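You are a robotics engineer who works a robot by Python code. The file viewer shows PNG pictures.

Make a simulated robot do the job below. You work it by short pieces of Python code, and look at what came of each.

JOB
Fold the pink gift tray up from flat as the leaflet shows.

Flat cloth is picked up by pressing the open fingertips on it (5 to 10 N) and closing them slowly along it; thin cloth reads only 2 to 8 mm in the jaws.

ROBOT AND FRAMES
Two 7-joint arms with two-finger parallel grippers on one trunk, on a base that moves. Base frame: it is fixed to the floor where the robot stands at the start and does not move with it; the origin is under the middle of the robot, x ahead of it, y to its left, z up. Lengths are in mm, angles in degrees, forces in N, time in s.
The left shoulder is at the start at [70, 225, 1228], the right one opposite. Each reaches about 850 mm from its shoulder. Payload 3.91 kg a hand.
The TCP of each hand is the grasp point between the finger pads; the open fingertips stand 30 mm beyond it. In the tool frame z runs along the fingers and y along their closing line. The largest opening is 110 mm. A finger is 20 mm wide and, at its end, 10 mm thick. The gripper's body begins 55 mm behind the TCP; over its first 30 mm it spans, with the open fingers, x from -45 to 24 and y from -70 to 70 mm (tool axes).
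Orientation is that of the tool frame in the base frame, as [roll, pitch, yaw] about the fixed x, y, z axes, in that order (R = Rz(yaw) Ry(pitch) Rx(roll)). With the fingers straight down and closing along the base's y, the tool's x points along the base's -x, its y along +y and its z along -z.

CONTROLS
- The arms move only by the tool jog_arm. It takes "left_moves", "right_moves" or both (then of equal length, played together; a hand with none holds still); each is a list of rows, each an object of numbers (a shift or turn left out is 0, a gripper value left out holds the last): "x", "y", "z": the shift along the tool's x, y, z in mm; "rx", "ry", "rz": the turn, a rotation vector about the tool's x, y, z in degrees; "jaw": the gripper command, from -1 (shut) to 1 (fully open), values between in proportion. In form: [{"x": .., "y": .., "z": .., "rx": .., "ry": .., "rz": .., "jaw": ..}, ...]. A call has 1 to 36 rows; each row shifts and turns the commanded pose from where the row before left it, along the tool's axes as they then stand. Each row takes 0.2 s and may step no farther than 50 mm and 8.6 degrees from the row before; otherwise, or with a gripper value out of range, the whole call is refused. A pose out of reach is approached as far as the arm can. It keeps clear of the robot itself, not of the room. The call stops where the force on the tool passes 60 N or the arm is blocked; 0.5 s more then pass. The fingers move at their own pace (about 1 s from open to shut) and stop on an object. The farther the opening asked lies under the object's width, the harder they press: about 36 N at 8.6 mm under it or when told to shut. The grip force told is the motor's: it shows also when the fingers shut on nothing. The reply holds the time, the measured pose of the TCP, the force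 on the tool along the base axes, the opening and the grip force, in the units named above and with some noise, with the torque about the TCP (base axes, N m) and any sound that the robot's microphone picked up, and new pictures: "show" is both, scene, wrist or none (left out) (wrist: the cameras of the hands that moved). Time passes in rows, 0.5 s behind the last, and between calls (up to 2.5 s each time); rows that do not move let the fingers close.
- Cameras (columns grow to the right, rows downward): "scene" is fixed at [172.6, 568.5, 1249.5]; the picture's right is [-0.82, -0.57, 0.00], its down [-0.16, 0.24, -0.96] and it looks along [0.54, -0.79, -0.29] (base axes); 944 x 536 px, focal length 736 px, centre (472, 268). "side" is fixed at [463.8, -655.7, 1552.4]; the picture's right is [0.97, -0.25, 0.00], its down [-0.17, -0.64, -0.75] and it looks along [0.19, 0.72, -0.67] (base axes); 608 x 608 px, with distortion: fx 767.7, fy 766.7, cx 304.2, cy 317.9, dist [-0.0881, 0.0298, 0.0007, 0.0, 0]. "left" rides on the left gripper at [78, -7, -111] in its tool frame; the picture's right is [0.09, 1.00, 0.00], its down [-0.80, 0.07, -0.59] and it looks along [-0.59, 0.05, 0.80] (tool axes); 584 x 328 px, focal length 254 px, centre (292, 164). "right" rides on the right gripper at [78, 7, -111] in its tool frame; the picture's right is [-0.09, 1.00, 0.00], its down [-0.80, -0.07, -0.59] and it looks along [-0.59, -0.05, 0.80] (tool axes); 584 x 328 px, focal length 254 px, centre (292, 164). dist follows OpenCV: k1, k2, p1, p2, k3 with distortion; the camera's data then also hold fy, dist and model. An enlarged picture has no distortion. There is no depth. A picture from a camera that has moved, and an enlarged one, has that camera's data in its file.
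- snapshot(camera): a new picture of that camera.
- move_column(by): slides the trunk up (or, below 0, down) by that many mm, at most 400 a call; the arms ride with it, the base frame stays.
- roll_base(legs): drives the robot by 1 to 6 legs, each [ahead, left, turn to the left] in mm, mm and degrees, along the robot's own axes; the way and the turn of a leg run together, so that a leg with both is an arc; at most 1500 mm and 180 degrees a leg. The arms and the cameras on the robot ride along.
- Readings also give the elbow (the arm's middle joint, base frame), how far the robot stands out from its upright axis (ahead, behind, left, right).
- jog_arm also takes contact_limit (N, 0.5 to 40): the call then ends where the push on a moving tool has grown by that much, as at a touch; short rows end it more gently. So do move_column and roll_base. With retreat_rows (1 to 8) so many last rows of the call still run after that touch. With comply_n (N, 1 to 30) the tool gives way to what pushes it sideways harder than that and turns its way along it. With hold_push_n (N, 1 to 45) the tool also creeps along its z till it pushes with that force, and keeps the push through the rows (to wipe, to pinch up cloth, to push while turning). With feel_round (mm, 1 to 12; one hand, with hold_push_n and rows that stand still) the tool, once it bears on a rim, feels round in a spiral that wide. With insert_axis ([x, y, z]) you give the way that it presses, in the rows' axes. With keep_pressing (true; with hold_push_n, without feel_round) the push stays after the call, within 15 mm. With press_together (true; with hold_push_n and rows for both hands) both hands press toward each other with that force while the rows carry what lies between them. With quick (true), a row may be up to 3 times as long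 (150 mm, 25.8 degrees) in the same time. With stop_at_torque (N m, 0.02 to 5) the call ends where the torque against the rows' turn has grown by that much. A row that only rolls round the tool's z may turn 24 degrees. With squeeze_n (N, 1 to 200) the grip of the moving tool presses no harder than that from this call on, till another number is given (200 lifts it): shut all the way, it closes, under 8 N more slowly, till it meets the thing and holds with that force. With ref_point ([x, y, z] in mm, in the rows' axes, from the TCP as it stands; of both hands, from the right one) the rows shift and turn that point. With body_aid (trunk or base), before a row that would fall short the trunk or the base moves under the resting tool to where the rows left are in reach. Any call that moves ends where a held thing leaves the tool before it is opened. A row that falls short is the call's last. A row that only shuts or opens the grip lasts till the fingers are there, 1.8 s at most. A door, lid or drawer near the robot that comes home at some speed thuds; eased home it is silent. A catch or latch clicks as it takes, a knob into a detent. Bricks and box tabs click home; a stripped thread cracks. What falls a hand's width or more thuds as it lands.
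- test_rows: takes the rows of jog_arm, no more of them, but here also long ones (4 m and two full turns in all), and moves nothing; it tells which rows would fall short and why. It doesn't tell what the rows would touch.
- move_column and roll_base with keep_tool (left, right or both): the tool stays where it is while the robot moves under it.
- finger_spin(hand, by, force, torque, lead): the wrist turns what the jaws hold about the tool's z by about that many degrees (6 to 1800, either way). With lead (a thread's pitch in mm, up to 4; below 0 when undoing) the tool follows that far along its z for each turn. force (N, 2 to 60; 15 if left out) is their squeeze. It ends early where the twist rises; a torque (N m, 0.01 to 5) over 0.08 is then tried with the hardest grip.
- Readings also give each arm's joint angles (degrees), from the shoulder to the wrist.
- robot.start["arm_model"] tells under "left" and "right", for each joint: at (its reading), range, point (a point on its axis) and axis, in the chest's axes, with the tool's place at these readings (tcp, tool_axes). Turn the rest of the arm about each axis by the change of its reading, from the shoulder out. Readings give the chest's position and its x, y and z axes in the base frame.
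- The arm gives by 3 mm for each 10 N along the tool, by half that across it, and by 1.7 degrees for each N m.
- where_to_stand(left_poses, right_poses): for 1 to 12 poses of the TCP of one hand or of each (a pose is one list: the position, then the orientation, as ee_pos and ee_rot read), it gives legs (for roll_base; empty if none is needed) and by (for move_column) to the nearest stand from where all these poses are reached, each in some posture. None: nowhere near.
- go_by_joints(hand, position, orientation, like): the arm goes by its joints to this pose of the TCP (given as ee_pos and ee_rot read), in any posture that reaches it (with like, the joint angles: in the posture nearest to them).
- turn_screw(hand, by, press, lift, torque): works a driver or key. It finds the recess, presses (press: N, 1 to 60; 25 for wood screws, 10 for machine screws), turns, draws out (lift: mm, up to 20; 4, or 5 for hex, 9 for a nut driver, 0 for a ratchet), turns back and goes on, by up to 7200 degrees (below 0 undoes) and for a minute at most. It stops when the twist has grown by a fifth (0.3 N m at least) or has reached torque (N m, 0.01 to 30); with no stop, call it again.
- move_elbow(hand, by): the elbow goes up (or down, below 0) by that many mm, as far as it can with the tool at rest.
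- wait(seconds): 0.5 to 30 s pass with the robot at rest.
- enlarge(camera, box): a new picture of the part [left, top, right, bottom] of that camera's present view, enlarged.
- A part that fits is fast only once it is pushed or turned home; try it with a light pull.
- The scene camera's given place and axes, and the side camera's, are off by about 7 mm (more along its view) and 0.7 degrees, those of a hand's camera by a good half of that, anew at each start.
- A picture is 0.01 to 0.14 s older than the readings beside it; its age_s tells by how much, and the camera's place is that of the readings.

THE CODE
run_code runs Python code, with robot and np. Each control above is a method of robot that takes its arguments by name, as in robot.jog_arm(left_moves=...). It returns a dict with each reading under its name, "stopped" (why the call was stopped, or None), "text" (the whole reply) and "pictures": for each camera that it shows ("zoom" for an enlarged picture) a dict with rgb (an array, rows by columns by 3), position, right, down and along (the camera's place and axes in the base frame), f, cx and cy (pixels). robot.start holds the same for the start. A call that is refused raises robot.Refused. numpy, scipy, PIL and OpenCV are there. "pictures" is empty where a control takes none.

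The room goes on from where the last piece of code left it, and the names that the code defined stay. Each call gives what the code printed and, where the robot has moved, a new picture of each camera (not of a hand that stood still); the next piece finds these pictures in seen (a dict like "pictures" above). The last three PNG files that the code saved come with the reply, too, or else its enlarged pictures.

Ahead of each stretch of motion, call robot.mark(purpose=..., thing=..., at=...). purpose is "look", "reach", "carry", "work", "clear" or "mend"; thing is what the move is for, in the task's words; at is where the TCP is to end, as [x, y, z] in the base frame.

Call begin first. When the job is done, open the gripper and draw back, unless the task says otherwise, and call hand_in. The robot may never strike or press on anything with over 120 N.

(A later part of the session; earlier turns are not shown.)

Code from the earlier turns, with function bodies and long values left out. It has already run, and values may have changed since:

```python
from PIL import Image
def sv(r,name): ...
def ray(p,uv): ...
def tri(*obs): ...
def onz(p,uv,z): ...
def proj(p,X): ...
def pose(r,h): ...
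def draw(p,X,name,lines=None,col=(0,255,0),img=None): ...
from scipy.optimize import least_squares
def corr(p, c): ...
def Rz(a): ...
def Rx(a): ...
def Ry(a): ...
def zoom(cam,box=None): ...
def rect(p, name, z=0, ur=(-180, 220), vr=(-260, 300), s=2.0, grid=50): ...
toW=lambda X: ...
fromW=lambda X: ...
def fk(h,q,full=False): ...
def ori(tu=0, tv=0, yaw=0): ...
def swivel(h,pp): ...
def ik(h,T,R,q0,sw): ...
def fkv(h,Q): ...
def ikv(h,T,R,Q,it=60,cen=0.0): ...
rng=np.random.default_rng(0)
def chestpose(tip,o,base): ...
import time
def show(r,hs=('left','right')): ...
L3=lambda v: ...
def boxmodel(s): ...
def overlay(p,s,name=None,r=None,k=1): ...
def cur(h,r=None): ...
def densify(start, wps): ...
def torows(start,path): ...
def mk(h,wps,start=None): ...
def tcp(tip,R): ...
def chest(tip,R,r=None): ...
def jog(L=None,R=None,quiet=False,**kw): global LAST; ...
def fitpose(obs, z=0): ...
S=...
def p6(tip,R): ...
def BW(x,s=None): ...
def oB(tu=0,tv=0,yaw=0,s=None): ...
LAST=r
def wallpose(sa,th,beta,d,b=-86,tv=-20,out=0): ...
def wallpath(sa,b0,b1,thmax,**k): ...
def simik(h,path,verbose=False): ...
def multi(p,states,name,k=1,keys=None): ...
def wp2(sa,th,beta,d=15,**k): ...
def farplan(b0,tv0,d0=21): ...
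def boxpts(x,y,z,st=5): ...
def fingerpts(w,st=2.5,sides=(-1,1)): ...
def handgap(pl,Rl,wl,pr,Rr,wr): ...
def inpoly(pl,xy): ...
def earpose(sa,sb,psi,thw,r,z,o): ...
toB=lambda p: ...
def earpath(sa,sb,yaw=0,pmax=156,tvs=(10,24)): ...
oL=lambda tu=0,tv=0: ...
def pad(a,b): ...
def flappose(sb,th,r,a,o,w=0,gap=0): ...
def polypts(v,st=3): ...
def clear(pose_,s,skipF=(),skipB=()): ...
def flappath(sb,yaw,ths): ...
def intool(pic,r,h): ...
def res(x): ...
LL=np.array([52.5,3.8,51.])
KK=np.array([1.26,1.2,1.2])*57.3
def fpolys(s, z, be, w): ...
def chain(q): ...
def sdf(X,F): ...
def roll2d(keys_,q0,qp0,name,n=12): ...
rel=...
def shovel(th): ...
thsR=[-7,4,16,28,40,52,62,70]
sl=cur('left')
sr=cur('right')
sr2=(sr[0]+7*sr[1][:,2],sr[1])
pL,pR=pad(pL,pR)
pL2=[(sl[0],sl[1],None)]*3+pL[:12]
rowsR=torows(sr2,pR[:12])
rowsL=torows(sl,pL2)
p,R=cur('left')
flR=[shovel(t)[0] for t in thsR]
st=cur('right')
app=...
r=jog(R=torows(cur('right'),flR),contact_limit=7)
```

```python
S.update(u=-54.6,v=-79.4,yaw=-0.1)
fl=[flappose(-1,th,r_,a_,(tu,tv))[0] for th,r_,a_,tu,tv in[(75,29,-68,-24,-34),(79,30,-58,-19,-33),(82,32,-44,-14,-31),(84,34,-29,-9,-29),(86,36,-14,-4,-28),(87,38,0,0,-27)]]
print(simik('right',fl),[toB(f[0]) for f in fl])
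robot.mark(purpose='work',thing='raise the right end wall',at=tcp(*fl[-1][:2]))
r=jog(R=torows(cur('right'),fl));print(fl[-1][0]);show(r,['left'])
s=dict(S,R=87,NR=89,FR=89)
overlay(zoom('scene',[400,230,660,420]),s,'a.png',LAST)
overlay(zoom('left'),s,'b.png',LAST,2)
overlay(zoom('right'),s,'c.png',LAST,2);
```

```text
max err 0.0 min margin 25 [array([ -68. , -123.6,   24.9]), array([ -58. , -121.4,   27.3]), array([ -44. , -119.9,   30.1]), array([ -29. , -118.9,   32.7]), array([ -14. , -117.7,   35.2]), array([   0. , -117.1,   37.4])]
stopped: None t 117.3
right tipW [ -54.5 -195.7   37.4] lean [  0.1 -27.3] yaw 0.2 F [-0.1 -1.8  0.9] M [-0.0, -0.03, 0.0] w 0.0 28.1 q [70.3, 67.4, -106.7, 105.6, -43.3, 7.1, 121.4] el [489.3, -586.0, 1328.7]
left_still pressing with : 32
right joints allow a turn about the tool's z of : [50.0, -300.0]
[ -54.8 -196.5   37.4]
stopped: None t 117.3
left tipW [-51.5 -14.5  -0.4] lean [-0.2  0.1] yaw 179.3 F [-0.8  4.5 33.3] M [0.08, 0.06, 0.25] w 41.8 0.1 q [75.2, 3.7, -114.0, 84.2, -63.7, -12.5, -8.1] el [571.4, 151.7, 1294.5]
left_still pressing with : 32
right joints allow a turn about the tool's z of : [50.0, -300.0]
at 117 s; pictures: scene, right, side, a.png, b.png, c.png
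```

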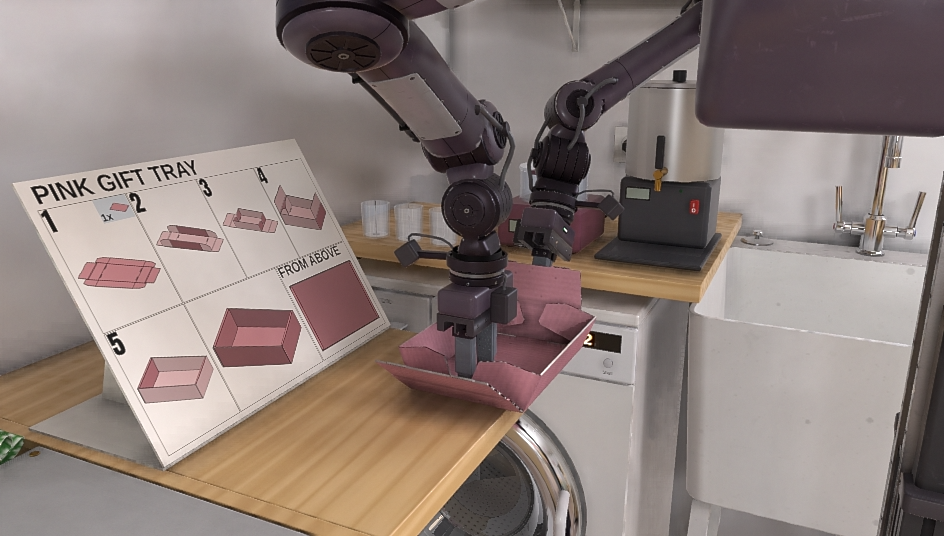

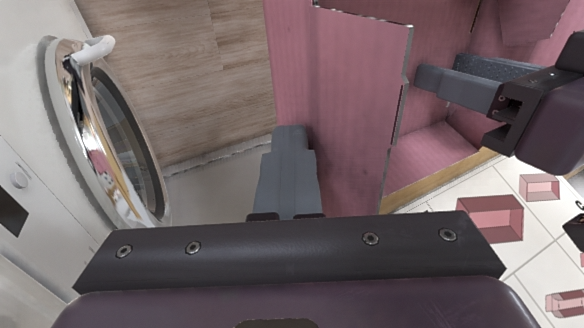

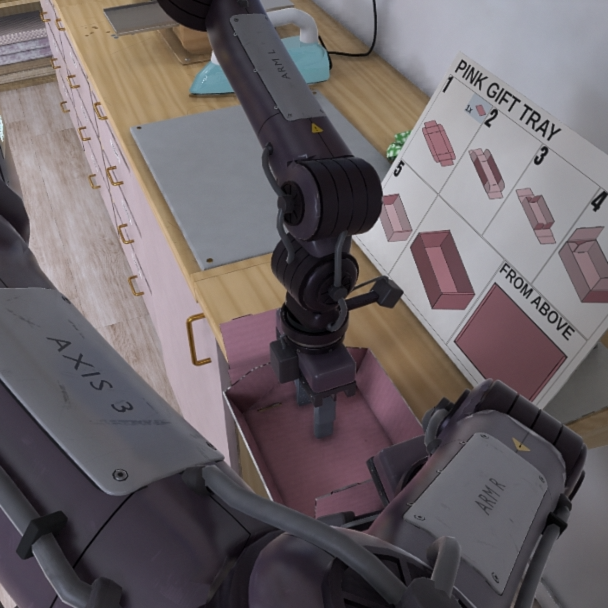

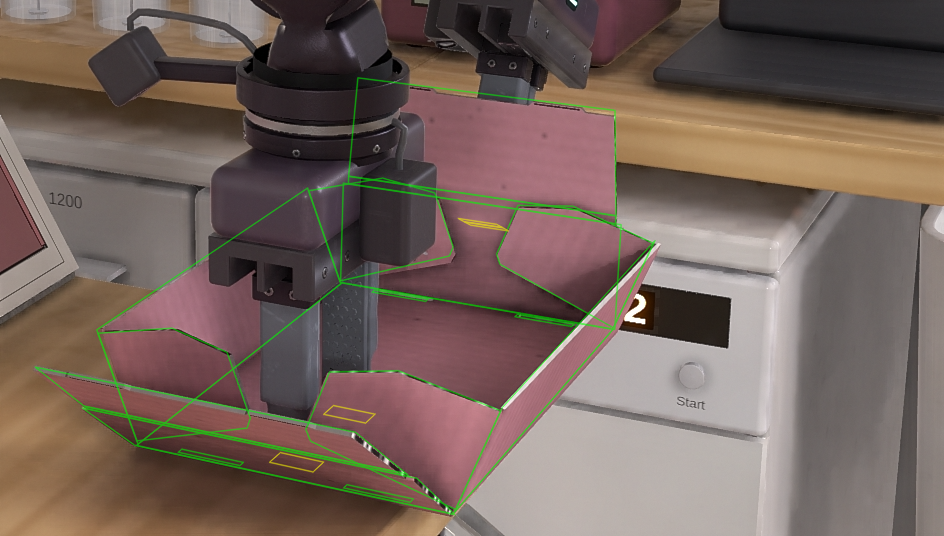

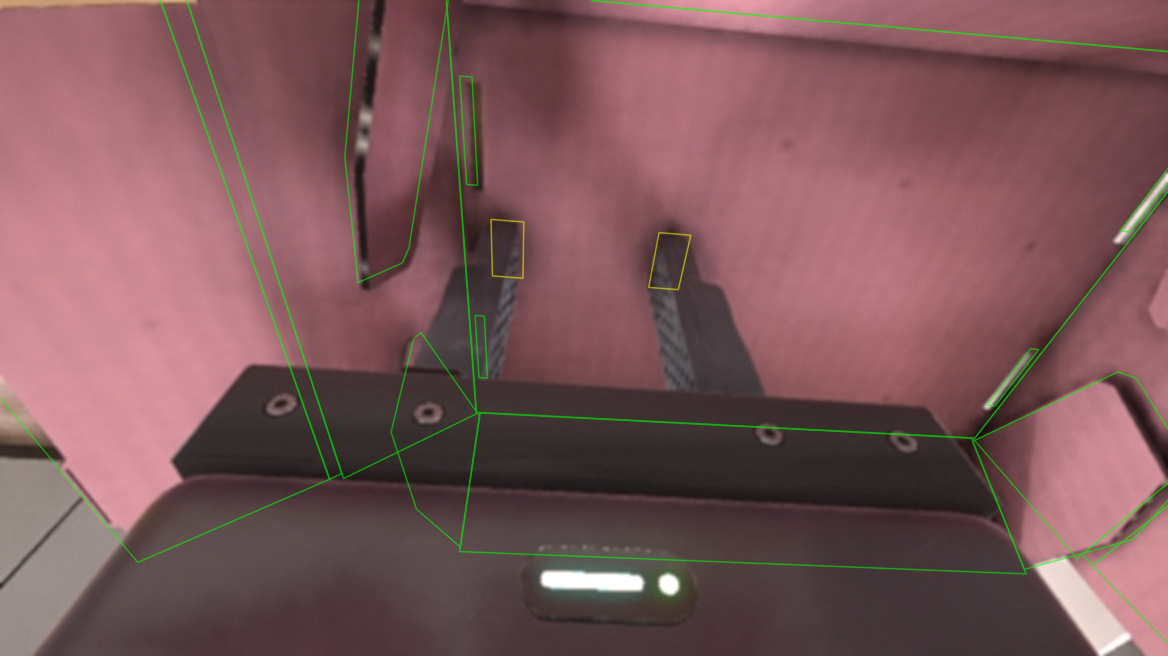

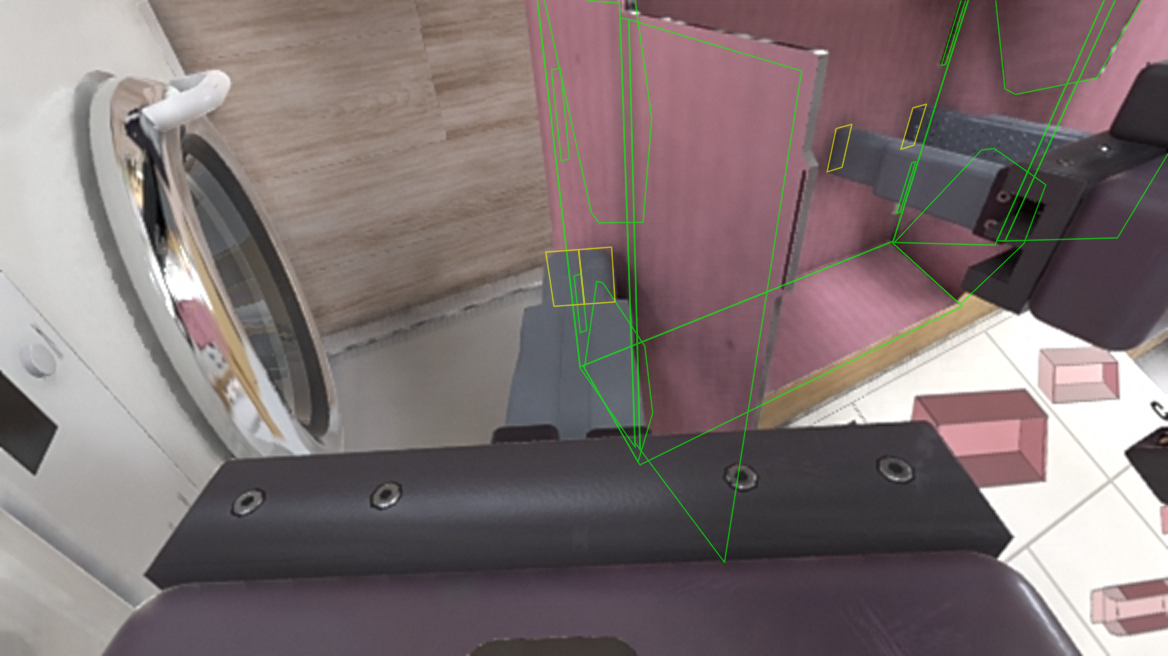

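```python
def rollpose(sb,s,z,be,w,yaw=0,wc=None,a=0):
    b=np.radians(be);return (BW([a,sb*(105.3-(s-w/2*np.cos(b))),z-w/2*np.sin(b)-1.3]),oB(0,sb*be,yaw),w if wc is None else wc)
def roll1(sb,yaw):
    return [rollpose(sb,-13,50,27,0,yaw),rollpose(sb,-15,62,27,0,yaw),rollpose(sb,-18,70,27,0,yaw,wc=32),rollpose(sb,-18,73,26,0,yaw,wc=32),rollpose(sb,-17,73.5,26,0,yaw,wc=32)]+[rollpose(sb,*k,yaw) for k in[(0,80,25,32),(5,78,25,32),(10,75,24,32),(16,70,23,32),(21,63,22,32),(25,57,21,32),(27,51,20,32)]]
p1=roll1(-1,0);print(simik('right',p1))
robot.mark(purpose='work',thing='roll the right inner wall over the ears',at=tcp(*rollpose(-1,5,20,0,6)[:2]))
r=jog(R=torows(cur('right'),p1),contact_limit=9);print(p1[-1][0]);show(r,['left'])
s=dict(S,R=87,Rs=55,Ri=46,NR=92,FR=92,N=80,F=80)
zs=zoom('scene',[400,230,660,420]);Image.fromarray(zs['rgb']).save('a.png')
overlay(zoom('left'),s,'b.png',LAST,2)
overlay(zoom('right'),s,'c.png',LAST,2);
```

```text
max err 0.0 min margin 34
stopped: None t 121.3
right tipW [ -55.  -171.7   46.3] lean [ -0.4 -20.5] yaw -0.1 F [0.  1.6 5.1] M [0.15, 0.02, -0.03] w 32.3 0.7 q [71.3, 63.0, -104.5, 109.8, -49.1, -2.7, 129.4] el [507.2, -572.5, 1325.8]
left_still pressing with : 32
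right joints allow a turn about the tool's z of : [40.0, -310.0]
[ -54.8 -172.7   44.2]
stopped: None t 121.3
left tipW [-51.5 -14.9  -0.4] lean [-0.2  0.1] yaw 179.2 F [-1.7  2.7 33.4] M [0.12, 0.06, 0.18] w 41.8 0.1 q [75.2, 3.6, -114.0, 84.1, -63.7, -12.4, -8.2] el [569.3, 149.5, 1295.6]
left_still pressing with : 32
right joints allow a turn about the tool's z of : [40.0, -310.0]
at 122 s; pictures: scene, right, side, a.png, b.png, c.png
```

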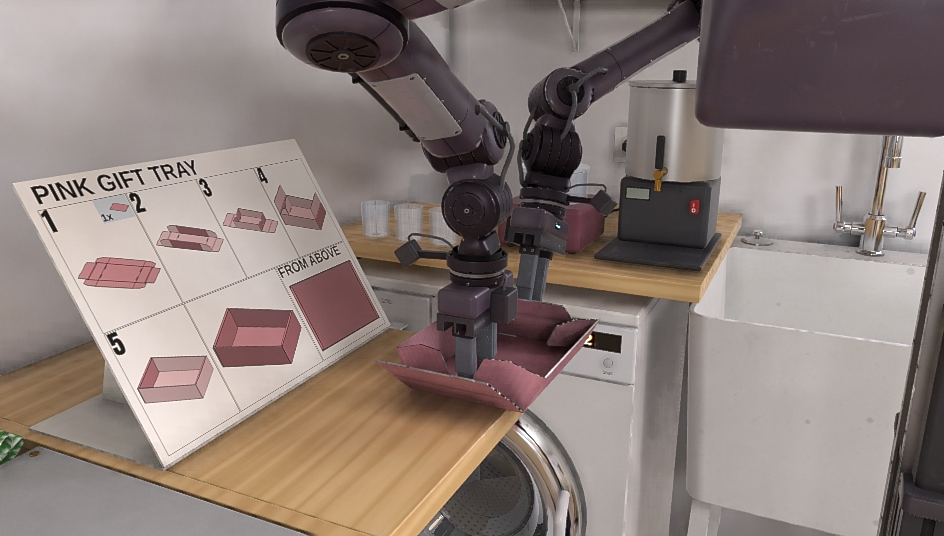

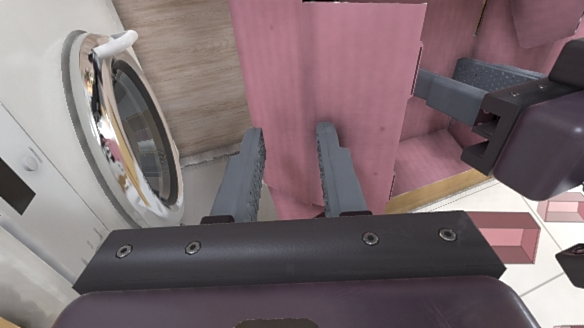

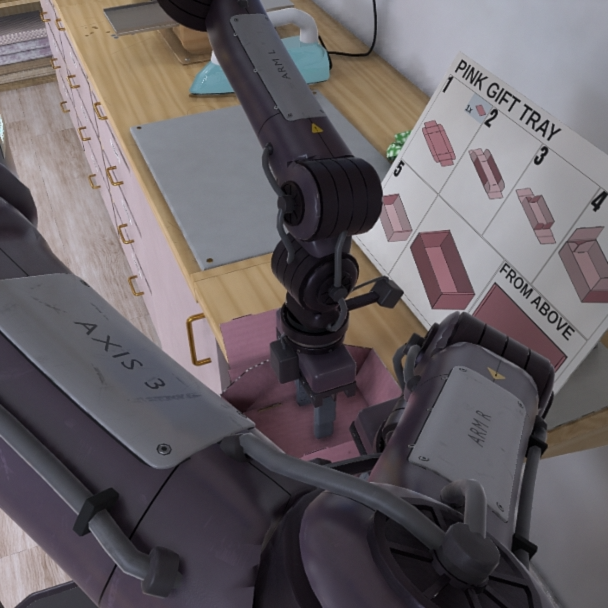

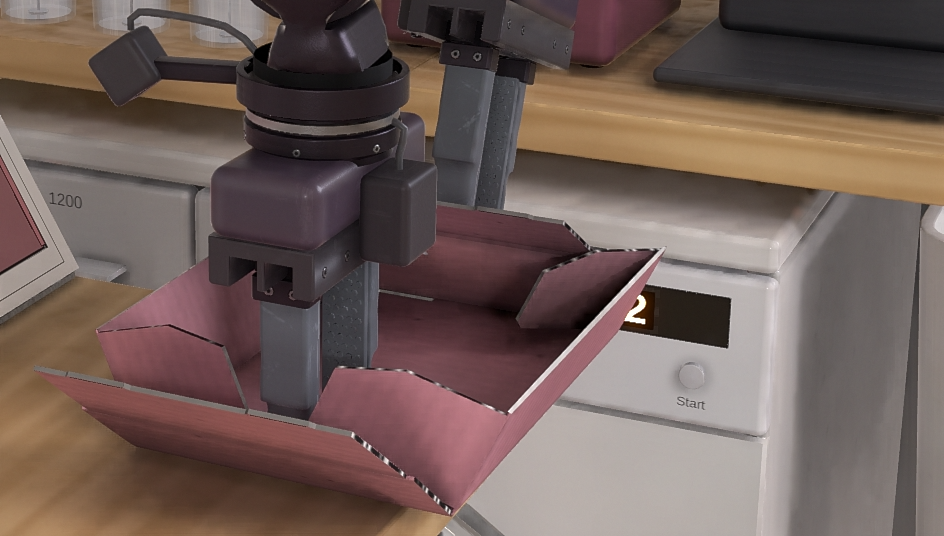

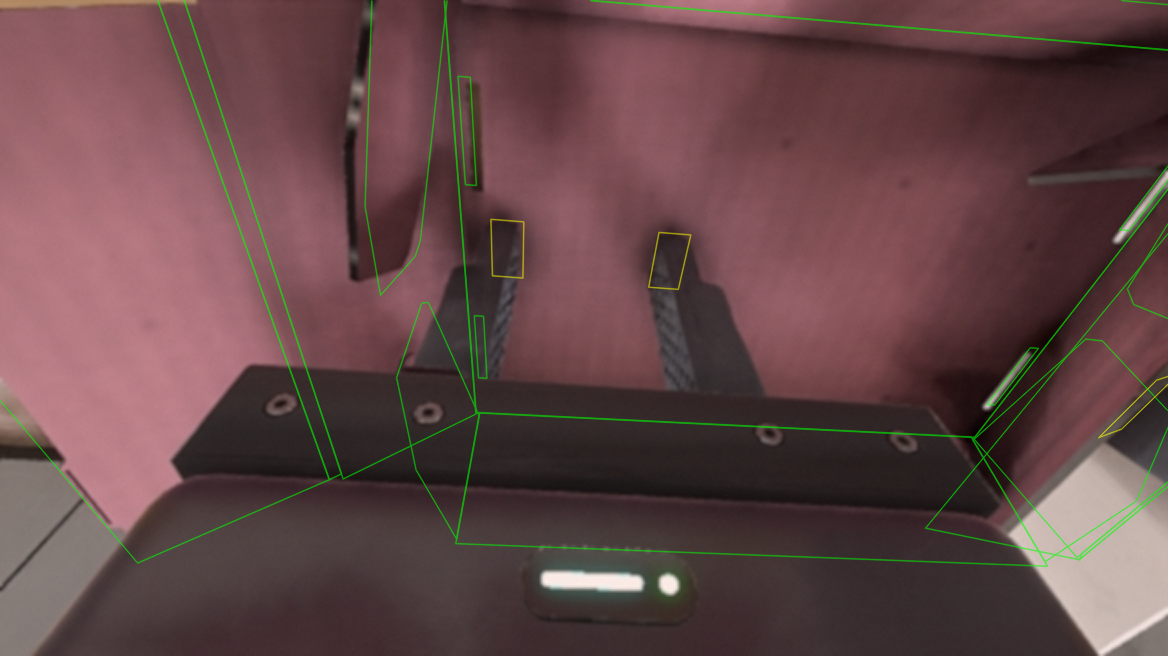

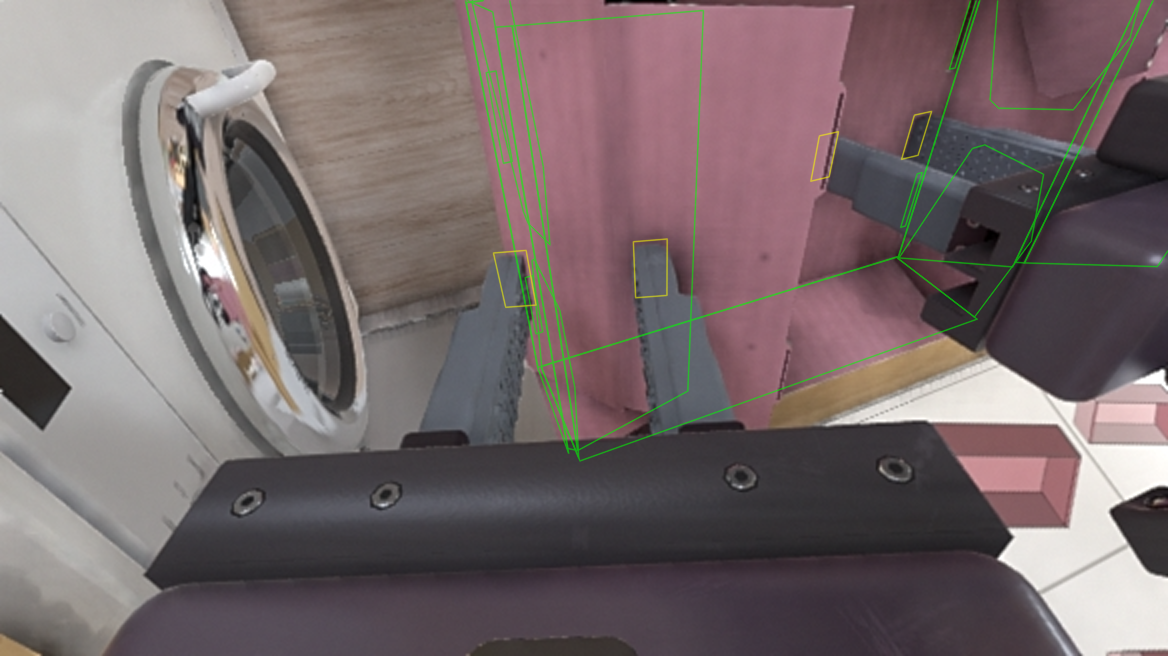

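```python
zr=zoom('right');zl=zoom('left');zs=zoom('scene',[490,270,620,370]);
def fitstate(obs,free,s0):
    def f(x):
        M=boxmodel(dict(s0,**dict(zip(free,x))))
        r=np.concatenate([proj(p,fromW(M[k][i]))[0]-uv for p,uv,k,i in obs])
        d=dict(zip(free,x));ex=[.1*(d[m+'s']-d[m+'i']) for m in 'RL' if m+'s' in d and m+'i' in d]
        return np.r_[r,ex]
    o=least_squares(f,[s0.get(k,0) for k in free]);print(dict(zip(free,np.round(o.x,1))),'res',o.fun);return dict(s0,**dict(zip(free,o.x)))
zs0=zoom('scene',[400,230,660,420])
s=fitstate([(zr,(426,4),'Ri',2),(zs0,(563,226),'Ri',2),(zs0,(662,247),'N',2),(zs0,(517,320),'NR',2),(zs0,(543,270),'NR',3),(zr,(303,1),'Rs',3)],['R','Rs','Ri','N','NR'],dict(S,R=120,Rs=20,Ri=20,NR=130))
overlay(zs,s,'a.png',LAST);overlay(zr,s,'b.png',LAST,2)
Image.fromarray(zs['rgb']).save('c.png')
r=robot.wait(seconds=1);print(r['right_mean force'],r['right_moment'])
```

```text
{'R': np.float64(118.3), 'Rs': np.float64(13.4), 'Ri': np.float64(17.8), 'N': np.float64(63.6), 'NR': np.float64(147.3)} res [ 0.6 -1.5 -3.6 -0.8  1.9 -0.9 -2.1 -0.2 -0.1  1.9 -1.   3.  -0.4]
[0.34, 0.26, 2.79] [0.07, 0.01, -0.02]
at 123 s; pictures: scene, side, a.png, b.png, c.png
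```

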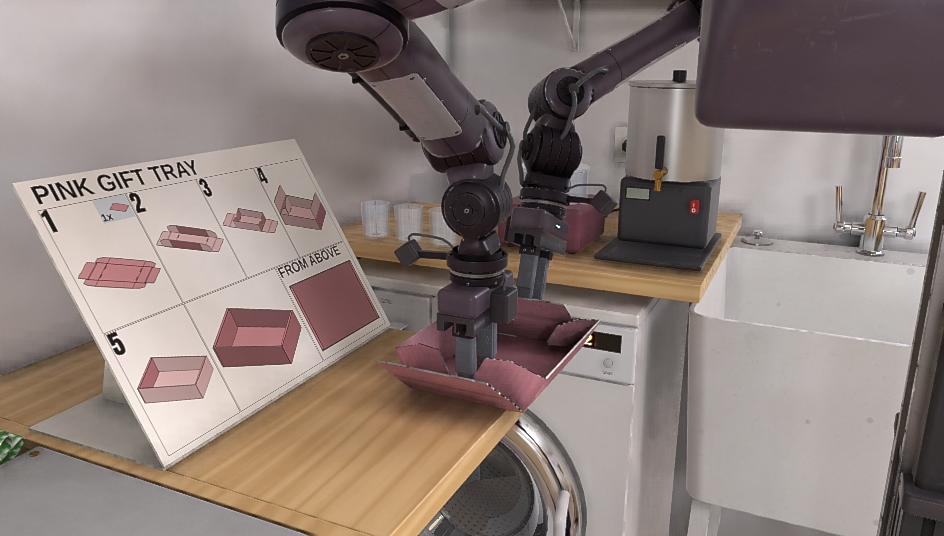

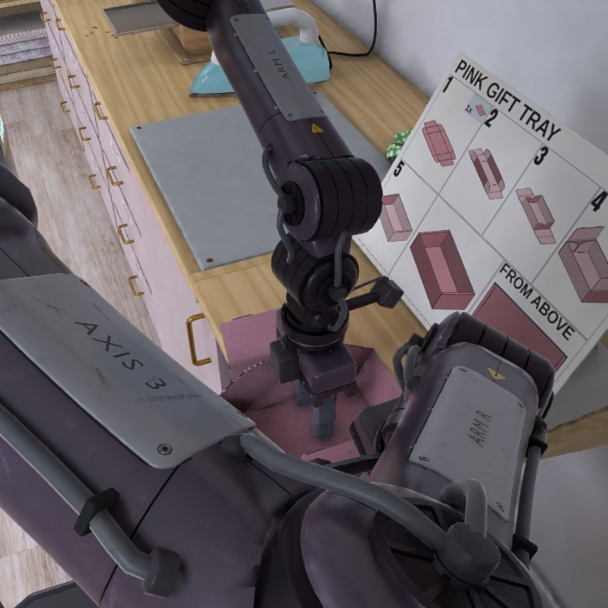

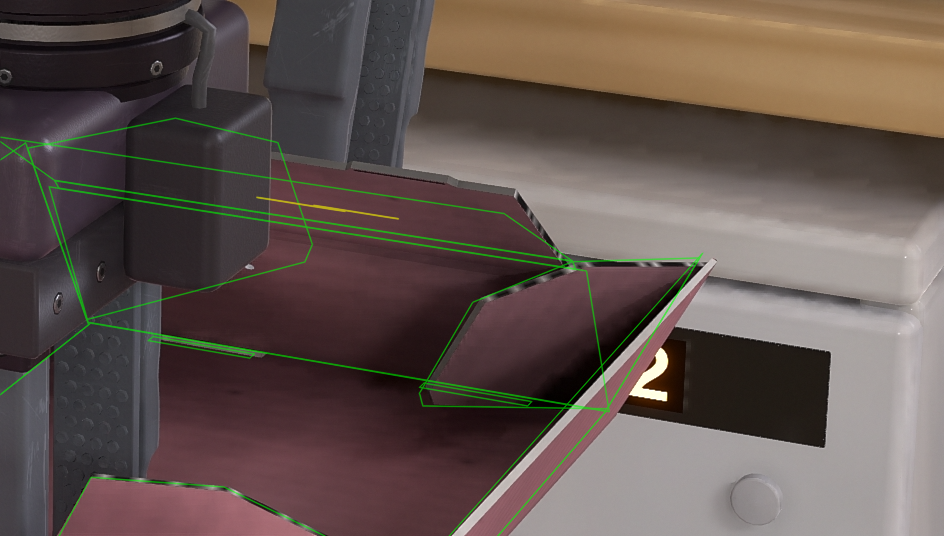

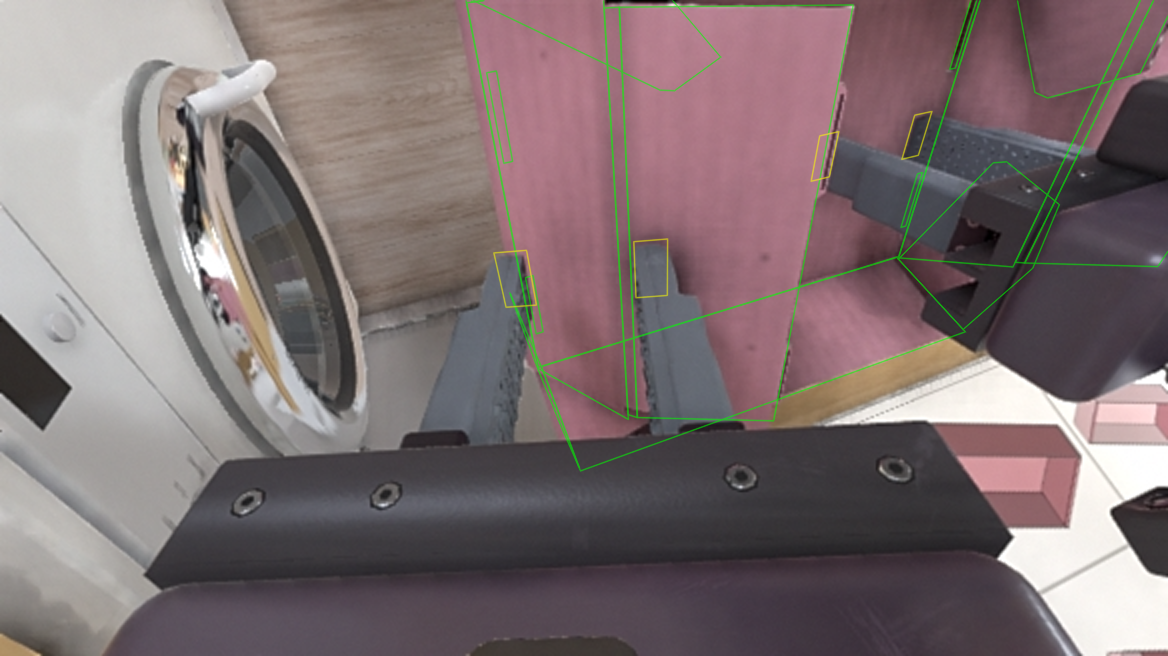

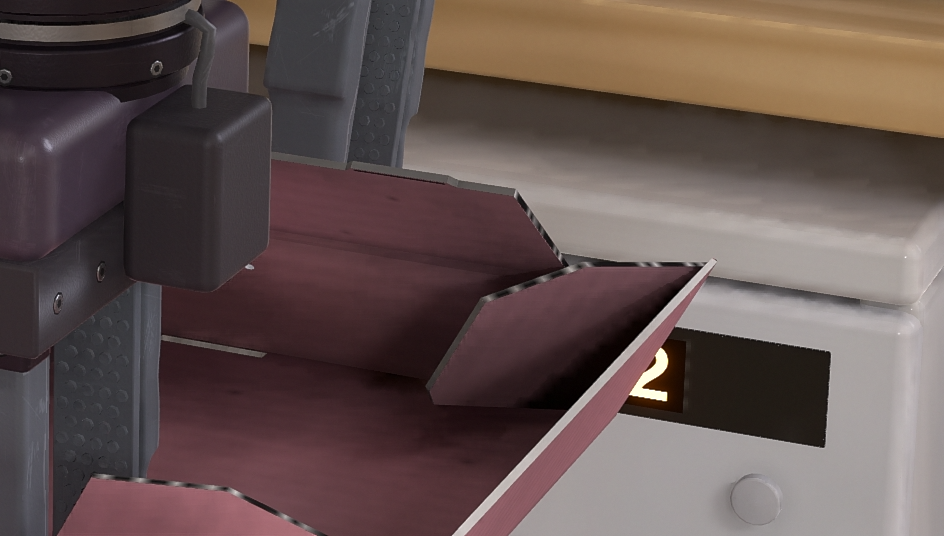

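```python
def sim(paths,kt,q0,qp0,mu=.38,n=700,ke=120.):
    # paths: (N,K,4) s,z,lean,w ; vectorised quasi-static chain with friction
    paths=np.array(paths,float);N,K,_=paths.shape
    q=np.radians(np.array(q0,float))*np.ones((N,3));qp=np.radians(np.array(qp0,float))*np.ones((N,3));v=np.zeros((N,3))
    kk=np.c_[np.full(N,KK[0]),KK[1]*kt*np.ones(N),KK[2]*kt*np.ones(N)]
    Mi=np.linalg.inv(np.array([[6,1.6,1.4],[1.6,1.5,.9],[1.4,.9,1.4]])*14000.)
    ft=np.zeros((N,12));out=[];kc=3.;prev=None;lk=np.array([2,2,2,0,0,0,1,1,1,2,0,1])
    for k in range(K):
        for i in range(n):
            f=min(1,(i+1)/(n*.85));Pp=paths[:,max(k-1,0)]*(1-f)+paths[:,k]*f
            b=np.radians(Pp[:,2]);y=np.c_[np.cos(b),np.sin(b)];up=np.c_[-y[:,1],y[:,0]];o=Pp[:,:2];w=Pp[:,3:4]
            Cn=np.stack([o+9*y+up,o+y+up,o-(w+1)*y+up],1)
            vC=Cn-prev if prev is not None else Cn*0;prev=Cn
            t=np.cumsum(q,1);d=np.stack([-np.cos(t),np.sin(t)],2);nin=np.stack([d[...,1],-d[...,0]],2)
            O=np.concatenate([np.zeros((N,1,2)),np.cumsum(d*LL[:,None],1)],1)
            X=np.tile(Cn,(1,3,1));j=lk[:9];rel=X-O[:,j];l=(rel*d[:,j]).sum(2);pen=1.9+(rel*nin[:,j]).sum(2)
            pen=np.where((l>0)&(l<LL[j])&(pen<3),pen,0);nn=nin[:,j];vf=np.tile(vC,(1,3,1))
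            # free edge on inner finger bottom; knee on outer pad; knee on outer finger bottom
            e=O[:,3]-o;Y=(e*y).sum(1);U=(e*up).sum(1)+.9;p1=np.where((Y>0)&(Y<9.5)&(U<3),U,0)
            e=O[:,1]-o+w*y;Y=(e*y).sum(1);U=(e*up).sum(1);p2=np.where((U>1)&(Y>-2),.9-Y,0)
            e=O[:,2]-o+w*y;Y=(e*y).sum(1);U=(e*up).sum(1)+.9;p3=np.where((Y<-1)&(Y>-10)&(U<3),U,0)
            pen=np.maximum(0,np.c_[pen,p1,p2,p3]);X=np.concatenate([X,O[:,[3,1,2]]],1);nn=np.concatenate([nn,np.stack([-up,y,-up],1)],1);vf=np.concatenate([vf,vC[:,[1,2,2]]],1)
            tt=np.stack([-nn[...,1],nn[...,0]],2)
            Rr=X[:,:,None]-O[:,None,:3];J=np.stack([Rr[...,1],-Rr[...,0]],3)*(np.arange(3)[None]<=lk[:,None])[None,:,:,None]
            vb=(J*v[:,None,:,None]).sum(2);Fn=kc*pen
            ft=np.clip(ft+kc*.5*((vf-vb)*tt).sum(2),-mu*Fn,mu*Fn)
            F=Fn[...,None]*nn+ft[...,None]*tt
            qp=np.maximum(qp,.58*(q-.3665));tau=(J*F[:,:,None]).sum((1,3))-kk*(q-qp)
            tau[:,0]-=ke*np.maximum(0,q[:,0]-1.57)+25*np.maximum(0,q[:,0]-1.25)
            v=v*.975+tau@Mi;q=q+v
        out.append(np.c_[np.degrees(q),((Cn[:,0]-O[:,2])*d[:,2]).sum(1),Fn.sum(1)])
    return np.stack(out,1),np.degrees(qp)
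done=[(-12,38,27,0),(-13,50,27,0),(-15,62,27,0),(-18,70,27,0),(-3,80,26,32),(5,78,25,32),(10,75,24,32),(16,70,23,32),(21,63,22,32),(25,57,21,32),(28,52,20,32)]
kts=np.array([.8,1,1.2,1.4,1.7,2,2.5,3]);t0=time.time()
o,qp=sim([done]*len(kts),kts,[88,0,0],[39,0,0]);print(time.time()-t0)
for k,a,b in zip(kts,o,qp): print(k,'base',a[:,0].round(),'top',(a[:,1]+a[:,2]).round(),'F',a[-1,4].round(1),b)
```

```text
1.8579363822937012
0.8 base [86. 86. 81. 75. 77. 78. 77. 76. 79. 84. 87.] top [ 0.  4. 23. 28. 44. 55. 63. 77. 85. 92. 99.] F 2.7 [39.  17.8 15.4]
1.0 base [86. 86. 81. 77. 81. 84. 85. 86. 86. 88. 88.] top [ 0.  3. 18. 23. 36. 42. 50. 61. 75. 87. 99.] F 2.0 [39.2 18.8 14. ]
1.2 base [86. 86. 82. 78. 83. 86. 86. 87. 88. 90. 92.] top [ 0.  3. 16. 20. 31. 37. 46. 58. 73. 85. 94.] F 1.8 [41.4 18.4 11.9]
1.4 base [86. 86. 82. 78. 84. 87. 88. 88. 89. 91. 93.] top [ 0.  2. 14. 17. 27. 34. 43. 56. 71. 84. 93.] F 2.2 [41.9 18.  11.7]
1.7 base [86. 86. 83. 79. 86. 89. 92. 94. 94. 96. 98.] top [-0.  2. 11. 15. 23. 30. 34. 42. 62. 76. 87.] F 3.1 [44.6 16.6  9.7]
2.0 base [ 86.  86.  83.  80.  87.  91.  94.  98. 104. 107. 115.] top [ 0.  2. 10. 13. 20. 26. 29. 33. 37. 48. 40.] F 3.6 [54.6  4.7  0. ]
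2.5 base [ 86.  86.  83.  80.  88.  92.  96. 101. 107. 113. 119.] top [ 0.  1.  8. 10. 16. 21. 23. 26. 27. 26. 24.] F 3.0 [56.8  0.   0. ]
3.0 base [ 86.  86.  84.  81.  89.  94.  97. 102. 109. 115. 120.] top [-0.  1.  7.  9. 14. 18. 19. 21. 21. 21. 19.] F 2.9 [57.4  0.   0. ]
at 123 s; pictures: none, as the robot has not moved
```

```python
def trial(path,q0,qp0,kts=(1.2,1.8,2.4,3.2),offs=((0,0),)):
    PS=[np.array(path,float)+[a,b,0,0] for a,b in offs for k in kts];KT=np.array([k for _ in offs for k in kts])
    o,qp=sim(PS,KT,q0,qp0)
    for k,a in zip(KT,o): print(k,'base',a[:,0].round().astype(int),'top',(a[:,1]+a[:,2]).round().astype(int),'r',a[:,3].round().astype(int),'Fmax',a[:,4].max().round(1))
np.set_printoptions(linewidth=250)
A=[(28,52,20,32),(30,68,20,38),(30,80,20,46),(38,74,20,48),(43,65,20,48),(44,56,20,48),(42,47,19,47),(37,38,16,42),(31,29,11,35),(23,22,5,26),(13,20,1,15)]
trial(A,[118,13,13],[57,0,0])
B=[(28,52,20,32),(36,60,20,40),(46,64,20,52),(49,58,20,52),(46,50,20,50),(41,42,18,46),(36,35,15,41),(30,28,11,34),(23,22,5,26),(13,20,1,15)]
print();trial(B,[118,13,13],[57,0,0])
```

```text
1.2 base [114  97  93  95  96  94  92  89  83  84  88] top [ 47  55  49  57  70  84  99 116 133 148 163] r [13 34 44 45 46 45 45 45 47 44 37] Fmax 3.7
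1.8 base [118 106 100 103 103 101  99  96  88  84  87] top [ 29  36  35  42  57  75  93 113 132 147 163] r [11 28 40 40 40 39 39 38 44 44 37] Fmax 5.1
2.4 base [119 109 103 106 106 104 101  98  92  84  87] top [ 22  29  29  36  52  71  91 111 131 147 162] r [11 27 38 38 38 37 37 36 40 44 37] Fmax 6.4
3.2 base [121 111 106 109 113 119 128 136 142 143 135] top [16 22 23 30 36 37 28 14  0  0  0] r [ 10  26  37  37  33  26  16   5  -6 -17 -26] Fmax 6.7

1.2 base [114 103  96  95  92  88  85  82  84  88] top [ 47  62  71  81  95 110 122 135 148 163] r [13 31 47 50 49 49 48 48 44 37] Fmax 3.7
1.8 base [118 111 107 108 104 100  94  86  84  87] top [ 29  43  52  61  82 102 119 134 147 163] r [11 26 39 39 38 37 39 45 44 37] Fmax 5.1
2.4 base [119 115 114 114 108 104 102  91  84  87] top [ 22  32  39  49  75  98 116 133 147 162] r [11 23 35 35 34 33 33 40 44 37] Fmax 6.4
3.2 base [121 118 118 118 125 133 139 142 143 135] top [16 24 30 40 36 23 10  1  1  1] r [ 10  22  33  32  23  11   2  -7 -17 -26] Fmax 6.7
at 123 s; pictures: none, as the robot has not moved
```

```python
kts=np.array([1.4,2.0,2.6,3.1])
m=np.array([(30,83),(38,77),(43,68),(45,58),(43,48),(38,38),(31,29)],float);sd=np.full(m.shape,3.)
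def mkp(x):
    be=[20,20,20,20,19,16,11]
    return [(28,52,20,32),(29,70,20,38)]+[(s,z,b,min(50,(s+2.5)/np.cos(np.radians(b))) if i>2 else 50) for i,((s,z),b) in enumerate(zip(x,be))]+[(23,22,5,26),(13,20,1,15)]
t0=time.time()
for it in range(5):
    X=m+sd*rng.standard_normal((50,)+m.shape);X[0]=m
    o,_=sim([mkp(x) for x in X for k in kts],np.tile(kts,50),[118,13,13],[57,0,0],n=500);o=o.reshape(50,4,-1,5)
    c=(np.maximum(0,o[:,:,2:,0]-95)**2).sum((1,2))+30*(np.maximum(0,o[:,:,2:,3]-48)**2).sum((1,2))+(np.maximum(0,82-o[:,:,2:,0])**2).sum((1,2))+.5*(np.diff(X,2,axis=1)**2).sum((1,2))
    i=np.argsort(c)[:8];m=X[i].mean(0);sd=.5*sd+.6*X[i].std(0);print(it,c[0].round(),c[i[0]].round(),m.round().tolist(),time.time()-t0)
trial(mkp(m),[118,13,13],[57,0,0])
```

```text
0 10551.0 10084.0 [[29.0, 82.0], [38.0, 77.0], [43.0, 68.0], [46.0, 59.0], [43.0, 49.0], [37.0, 40.0], [29.0, 30.0]] 5.536067962646484
1 10120.0 3697.0 [[29.0, 83.0], [38.0, 78.0], [43.0, 68.0], [48.0, 59.0], [44.0, 50.0], [37.0, 41.0], [27.0, 35.0]] 11.062774181365967
2 9605.0 2359.0 [[28.0, 82.0], [37.0, 80.0], [43.0, 69.0], [50.0, 59.0], [49.0, 49.0], [36.0, 41.0], [29.0, 35.0]] 16.41778326034546
3 2496.0 2491.0 [[28.0, 85.0], [36.0, 80.0], [44.0, 69.0], [51.0, 57.0], [49.0, 48.0], [34.0, 41.0], [30.0, 34.0]] 21.76034116744995
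4 2258.0 2159.0 [[28.0, 85.0], [36.0, 80.0], [45.0, 68.0], [52.0, 55.0], [47.0, 49.0], [34.0, 41.0], [26.0, 36.0]] 27.136882066726685
1.2 base [114  96  92  93  95  98  92  86  85  85  88] top [ 47  53  46  53  66  82  96 116 128 148 163] r [13 34 47 48 49 50 50 43 39 44 37] Fmax 3.9
1.8 base [118 105  98 101 103 105 100  87  85  85  87] top [ 29  36  34  39  55  71  88 115 128 147 163] r [11 30 43 43 43 43 43 42 39 44 37] Fmax 5.1
2.4 base [119 108 101 105 106 108 103  90  86  85  87] top [ 22  28  28  32  49  67  84 113 127 147 162] r [11 28 42 42 41 41 40 40 39 44 37] Fmax 6.4
3.2 base [121 110 104 107 112 118 125 132 133 143 135] top [16 22 22 27 37 47 41 17  4  4  4] r [ 10  27  41  41  38  34  24   5  -4 -16 -26] Fmax 6.7
at 123 s; pictures: none, as the robot has not moved
```

```python
p1=[rollpose(-1,*k) for k in[(29,62,20,36),(29,71,20,42),(29,79,20,48),(30,83,20,48)]]
p1=[(p,R,48) for p,R,_ in p1]
robot.mark(purpose='mend',thing='move the finger out to the right inner wall\'s free edge',at=tcp(*p1[-1][:2]))
r=jog(R=torows(cur('right'),p1)+[{'x':0}]*3);print(p1[-1][0])
zr=zoom('right');zs=zoom('scene',[490,255,630,365])
ss=[dict(S,R=a,Rs=b,Ri=b,NR=110,FR=110,N=66,F=66) for a,b in[(95,21),(102,14)]]
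multi(zs,ss,'a.png',keys=['R','Rs','Ri','N','NR']);multi(zr,ss,'b.png',2,keys=['R','Rs','Ri'])
```

```text
stopped: None t 125.5
right tipW [ -55.9 -176.4   71.4] lean [  0.1 -19.7] yaw 0.2 F [-0.4  0.6  0.5] M [0.0, 0.03, 0.08] w 48.0 0.1 q [74.0, 64.9, -102.6, 112.7, -53.8, -1.8, 131.1] el [503.9, -576.8, 1335.6]
left_mean force : [-1.66, 3.37, 32.45]
left_still pressing with : 32
right_mean force : [0.27, -0.82, 0.05]
right joints allow a turn about the tool's z of : [40.0, -310.0]
[ -54.8 -177.3   73.5]
at 126 s; pictures: scene, right, side, a.png, b.png
```

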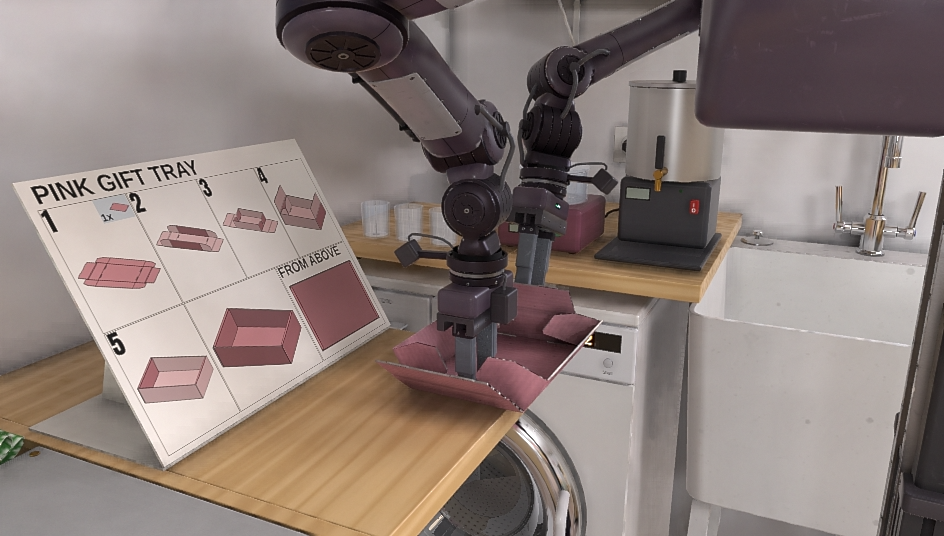

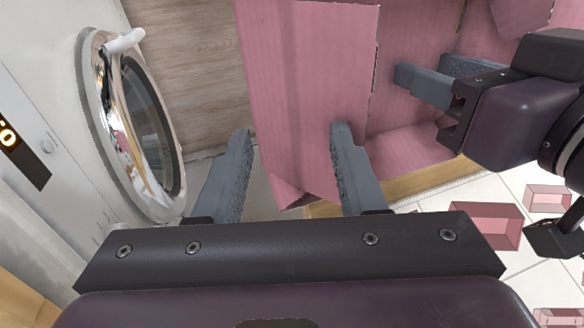

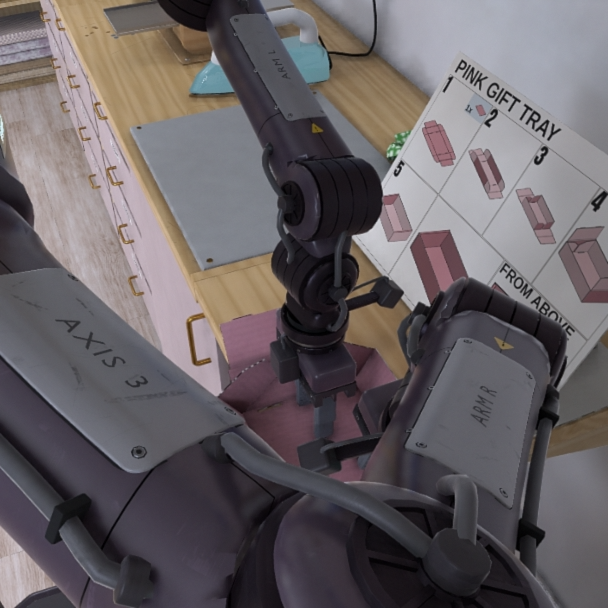

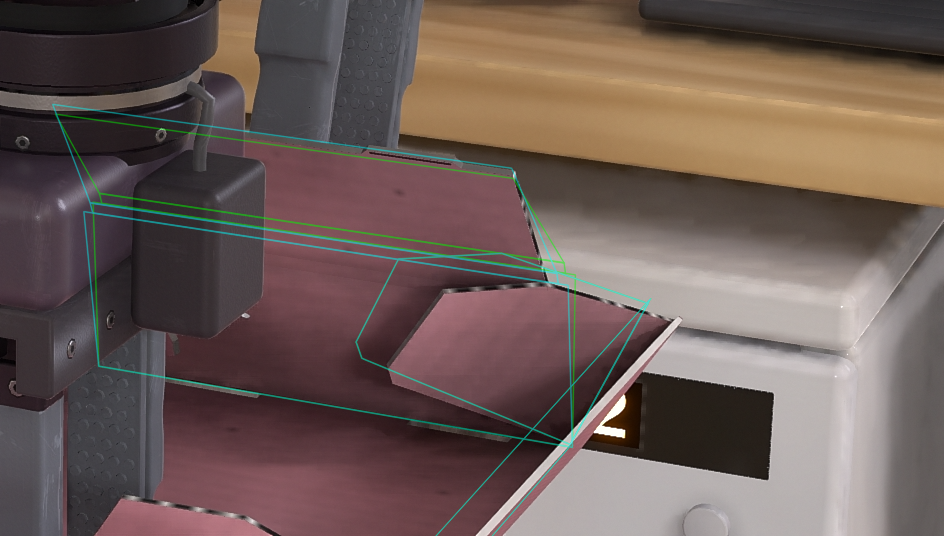

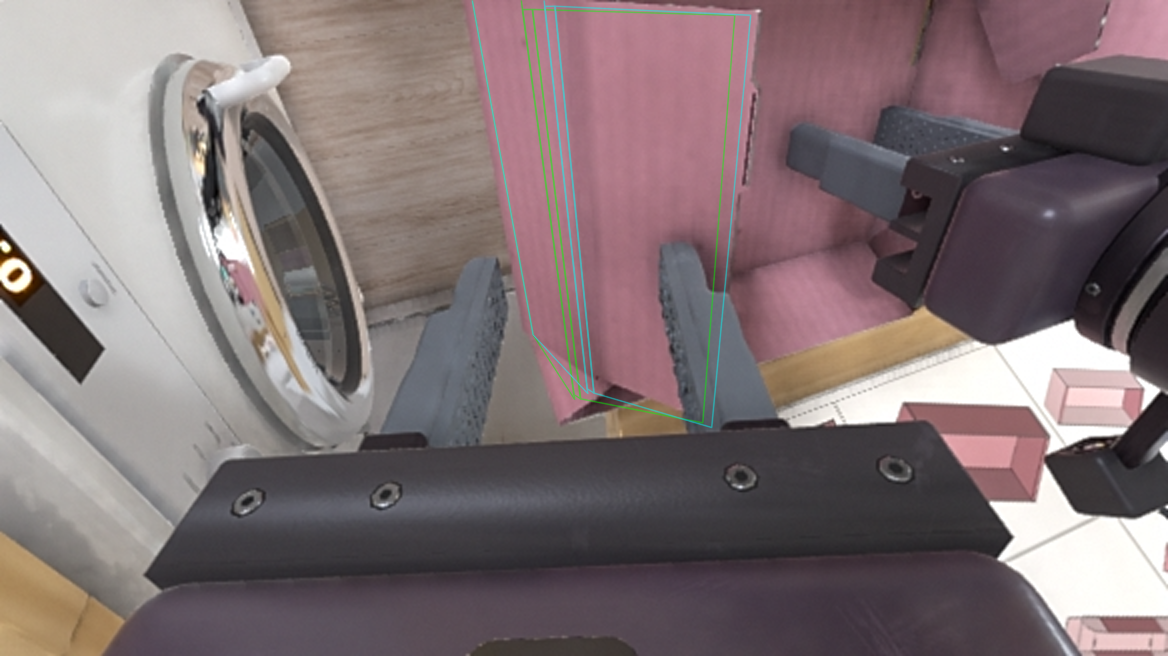

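```python
p1=[rollpose(-1,*k) for k in[(21,88,19,48),(11,92,18,48),(1,95,17,48),(-8,96,16,48)]]
robot.mark(purpose='mend',thing='let the right end wall back to upright',at=tcp(*p1[-1][:2]))
r=jog(R=torows(cur('right'),p1)+[{'x':0}]*3);print(p1[-1][0])
zr=zoom('right');zs=zoom('scene',[370,230,690,420])
ss=[dict(S,R=a,Rs=b,Ri=b,NR=90,FR=90,N=c,F=c) for a,b,c in[(87,3,69),(84,6,60)]]
multi(zs,ss,'a.png',keys=['R','Rs','Ri','N','NR','F','FL','NL']);multi(zr,ss,'b.png',2,keys=['R','Rs','Ri'])
```

```text
stopped: None t 127.0
right tipW [ -53.3 -216.8   87.9] lean [  0.1 -16.1] yaw -0.4 F [-0.5 -1.1  0.2] M [0.0, 0.01, -0.03] w 48.0 0.0 q [78.6, 68.8, -103.9, 113.4, -58.5, -0.9, 129.7] el [491.7, -588.3, 1348.0]
left_mean force : [-1.61, 3.59, 32.56]
left_still pressing with : 32
right_mean force : [-0.19, -0.61, 0.01]
right joints allow a turn about the tool's z of : [40.0, -310.0]
[ -54.8 -215.8   88.1]
at 127 s; pictures: scene, right, side, a.png, b.png
```

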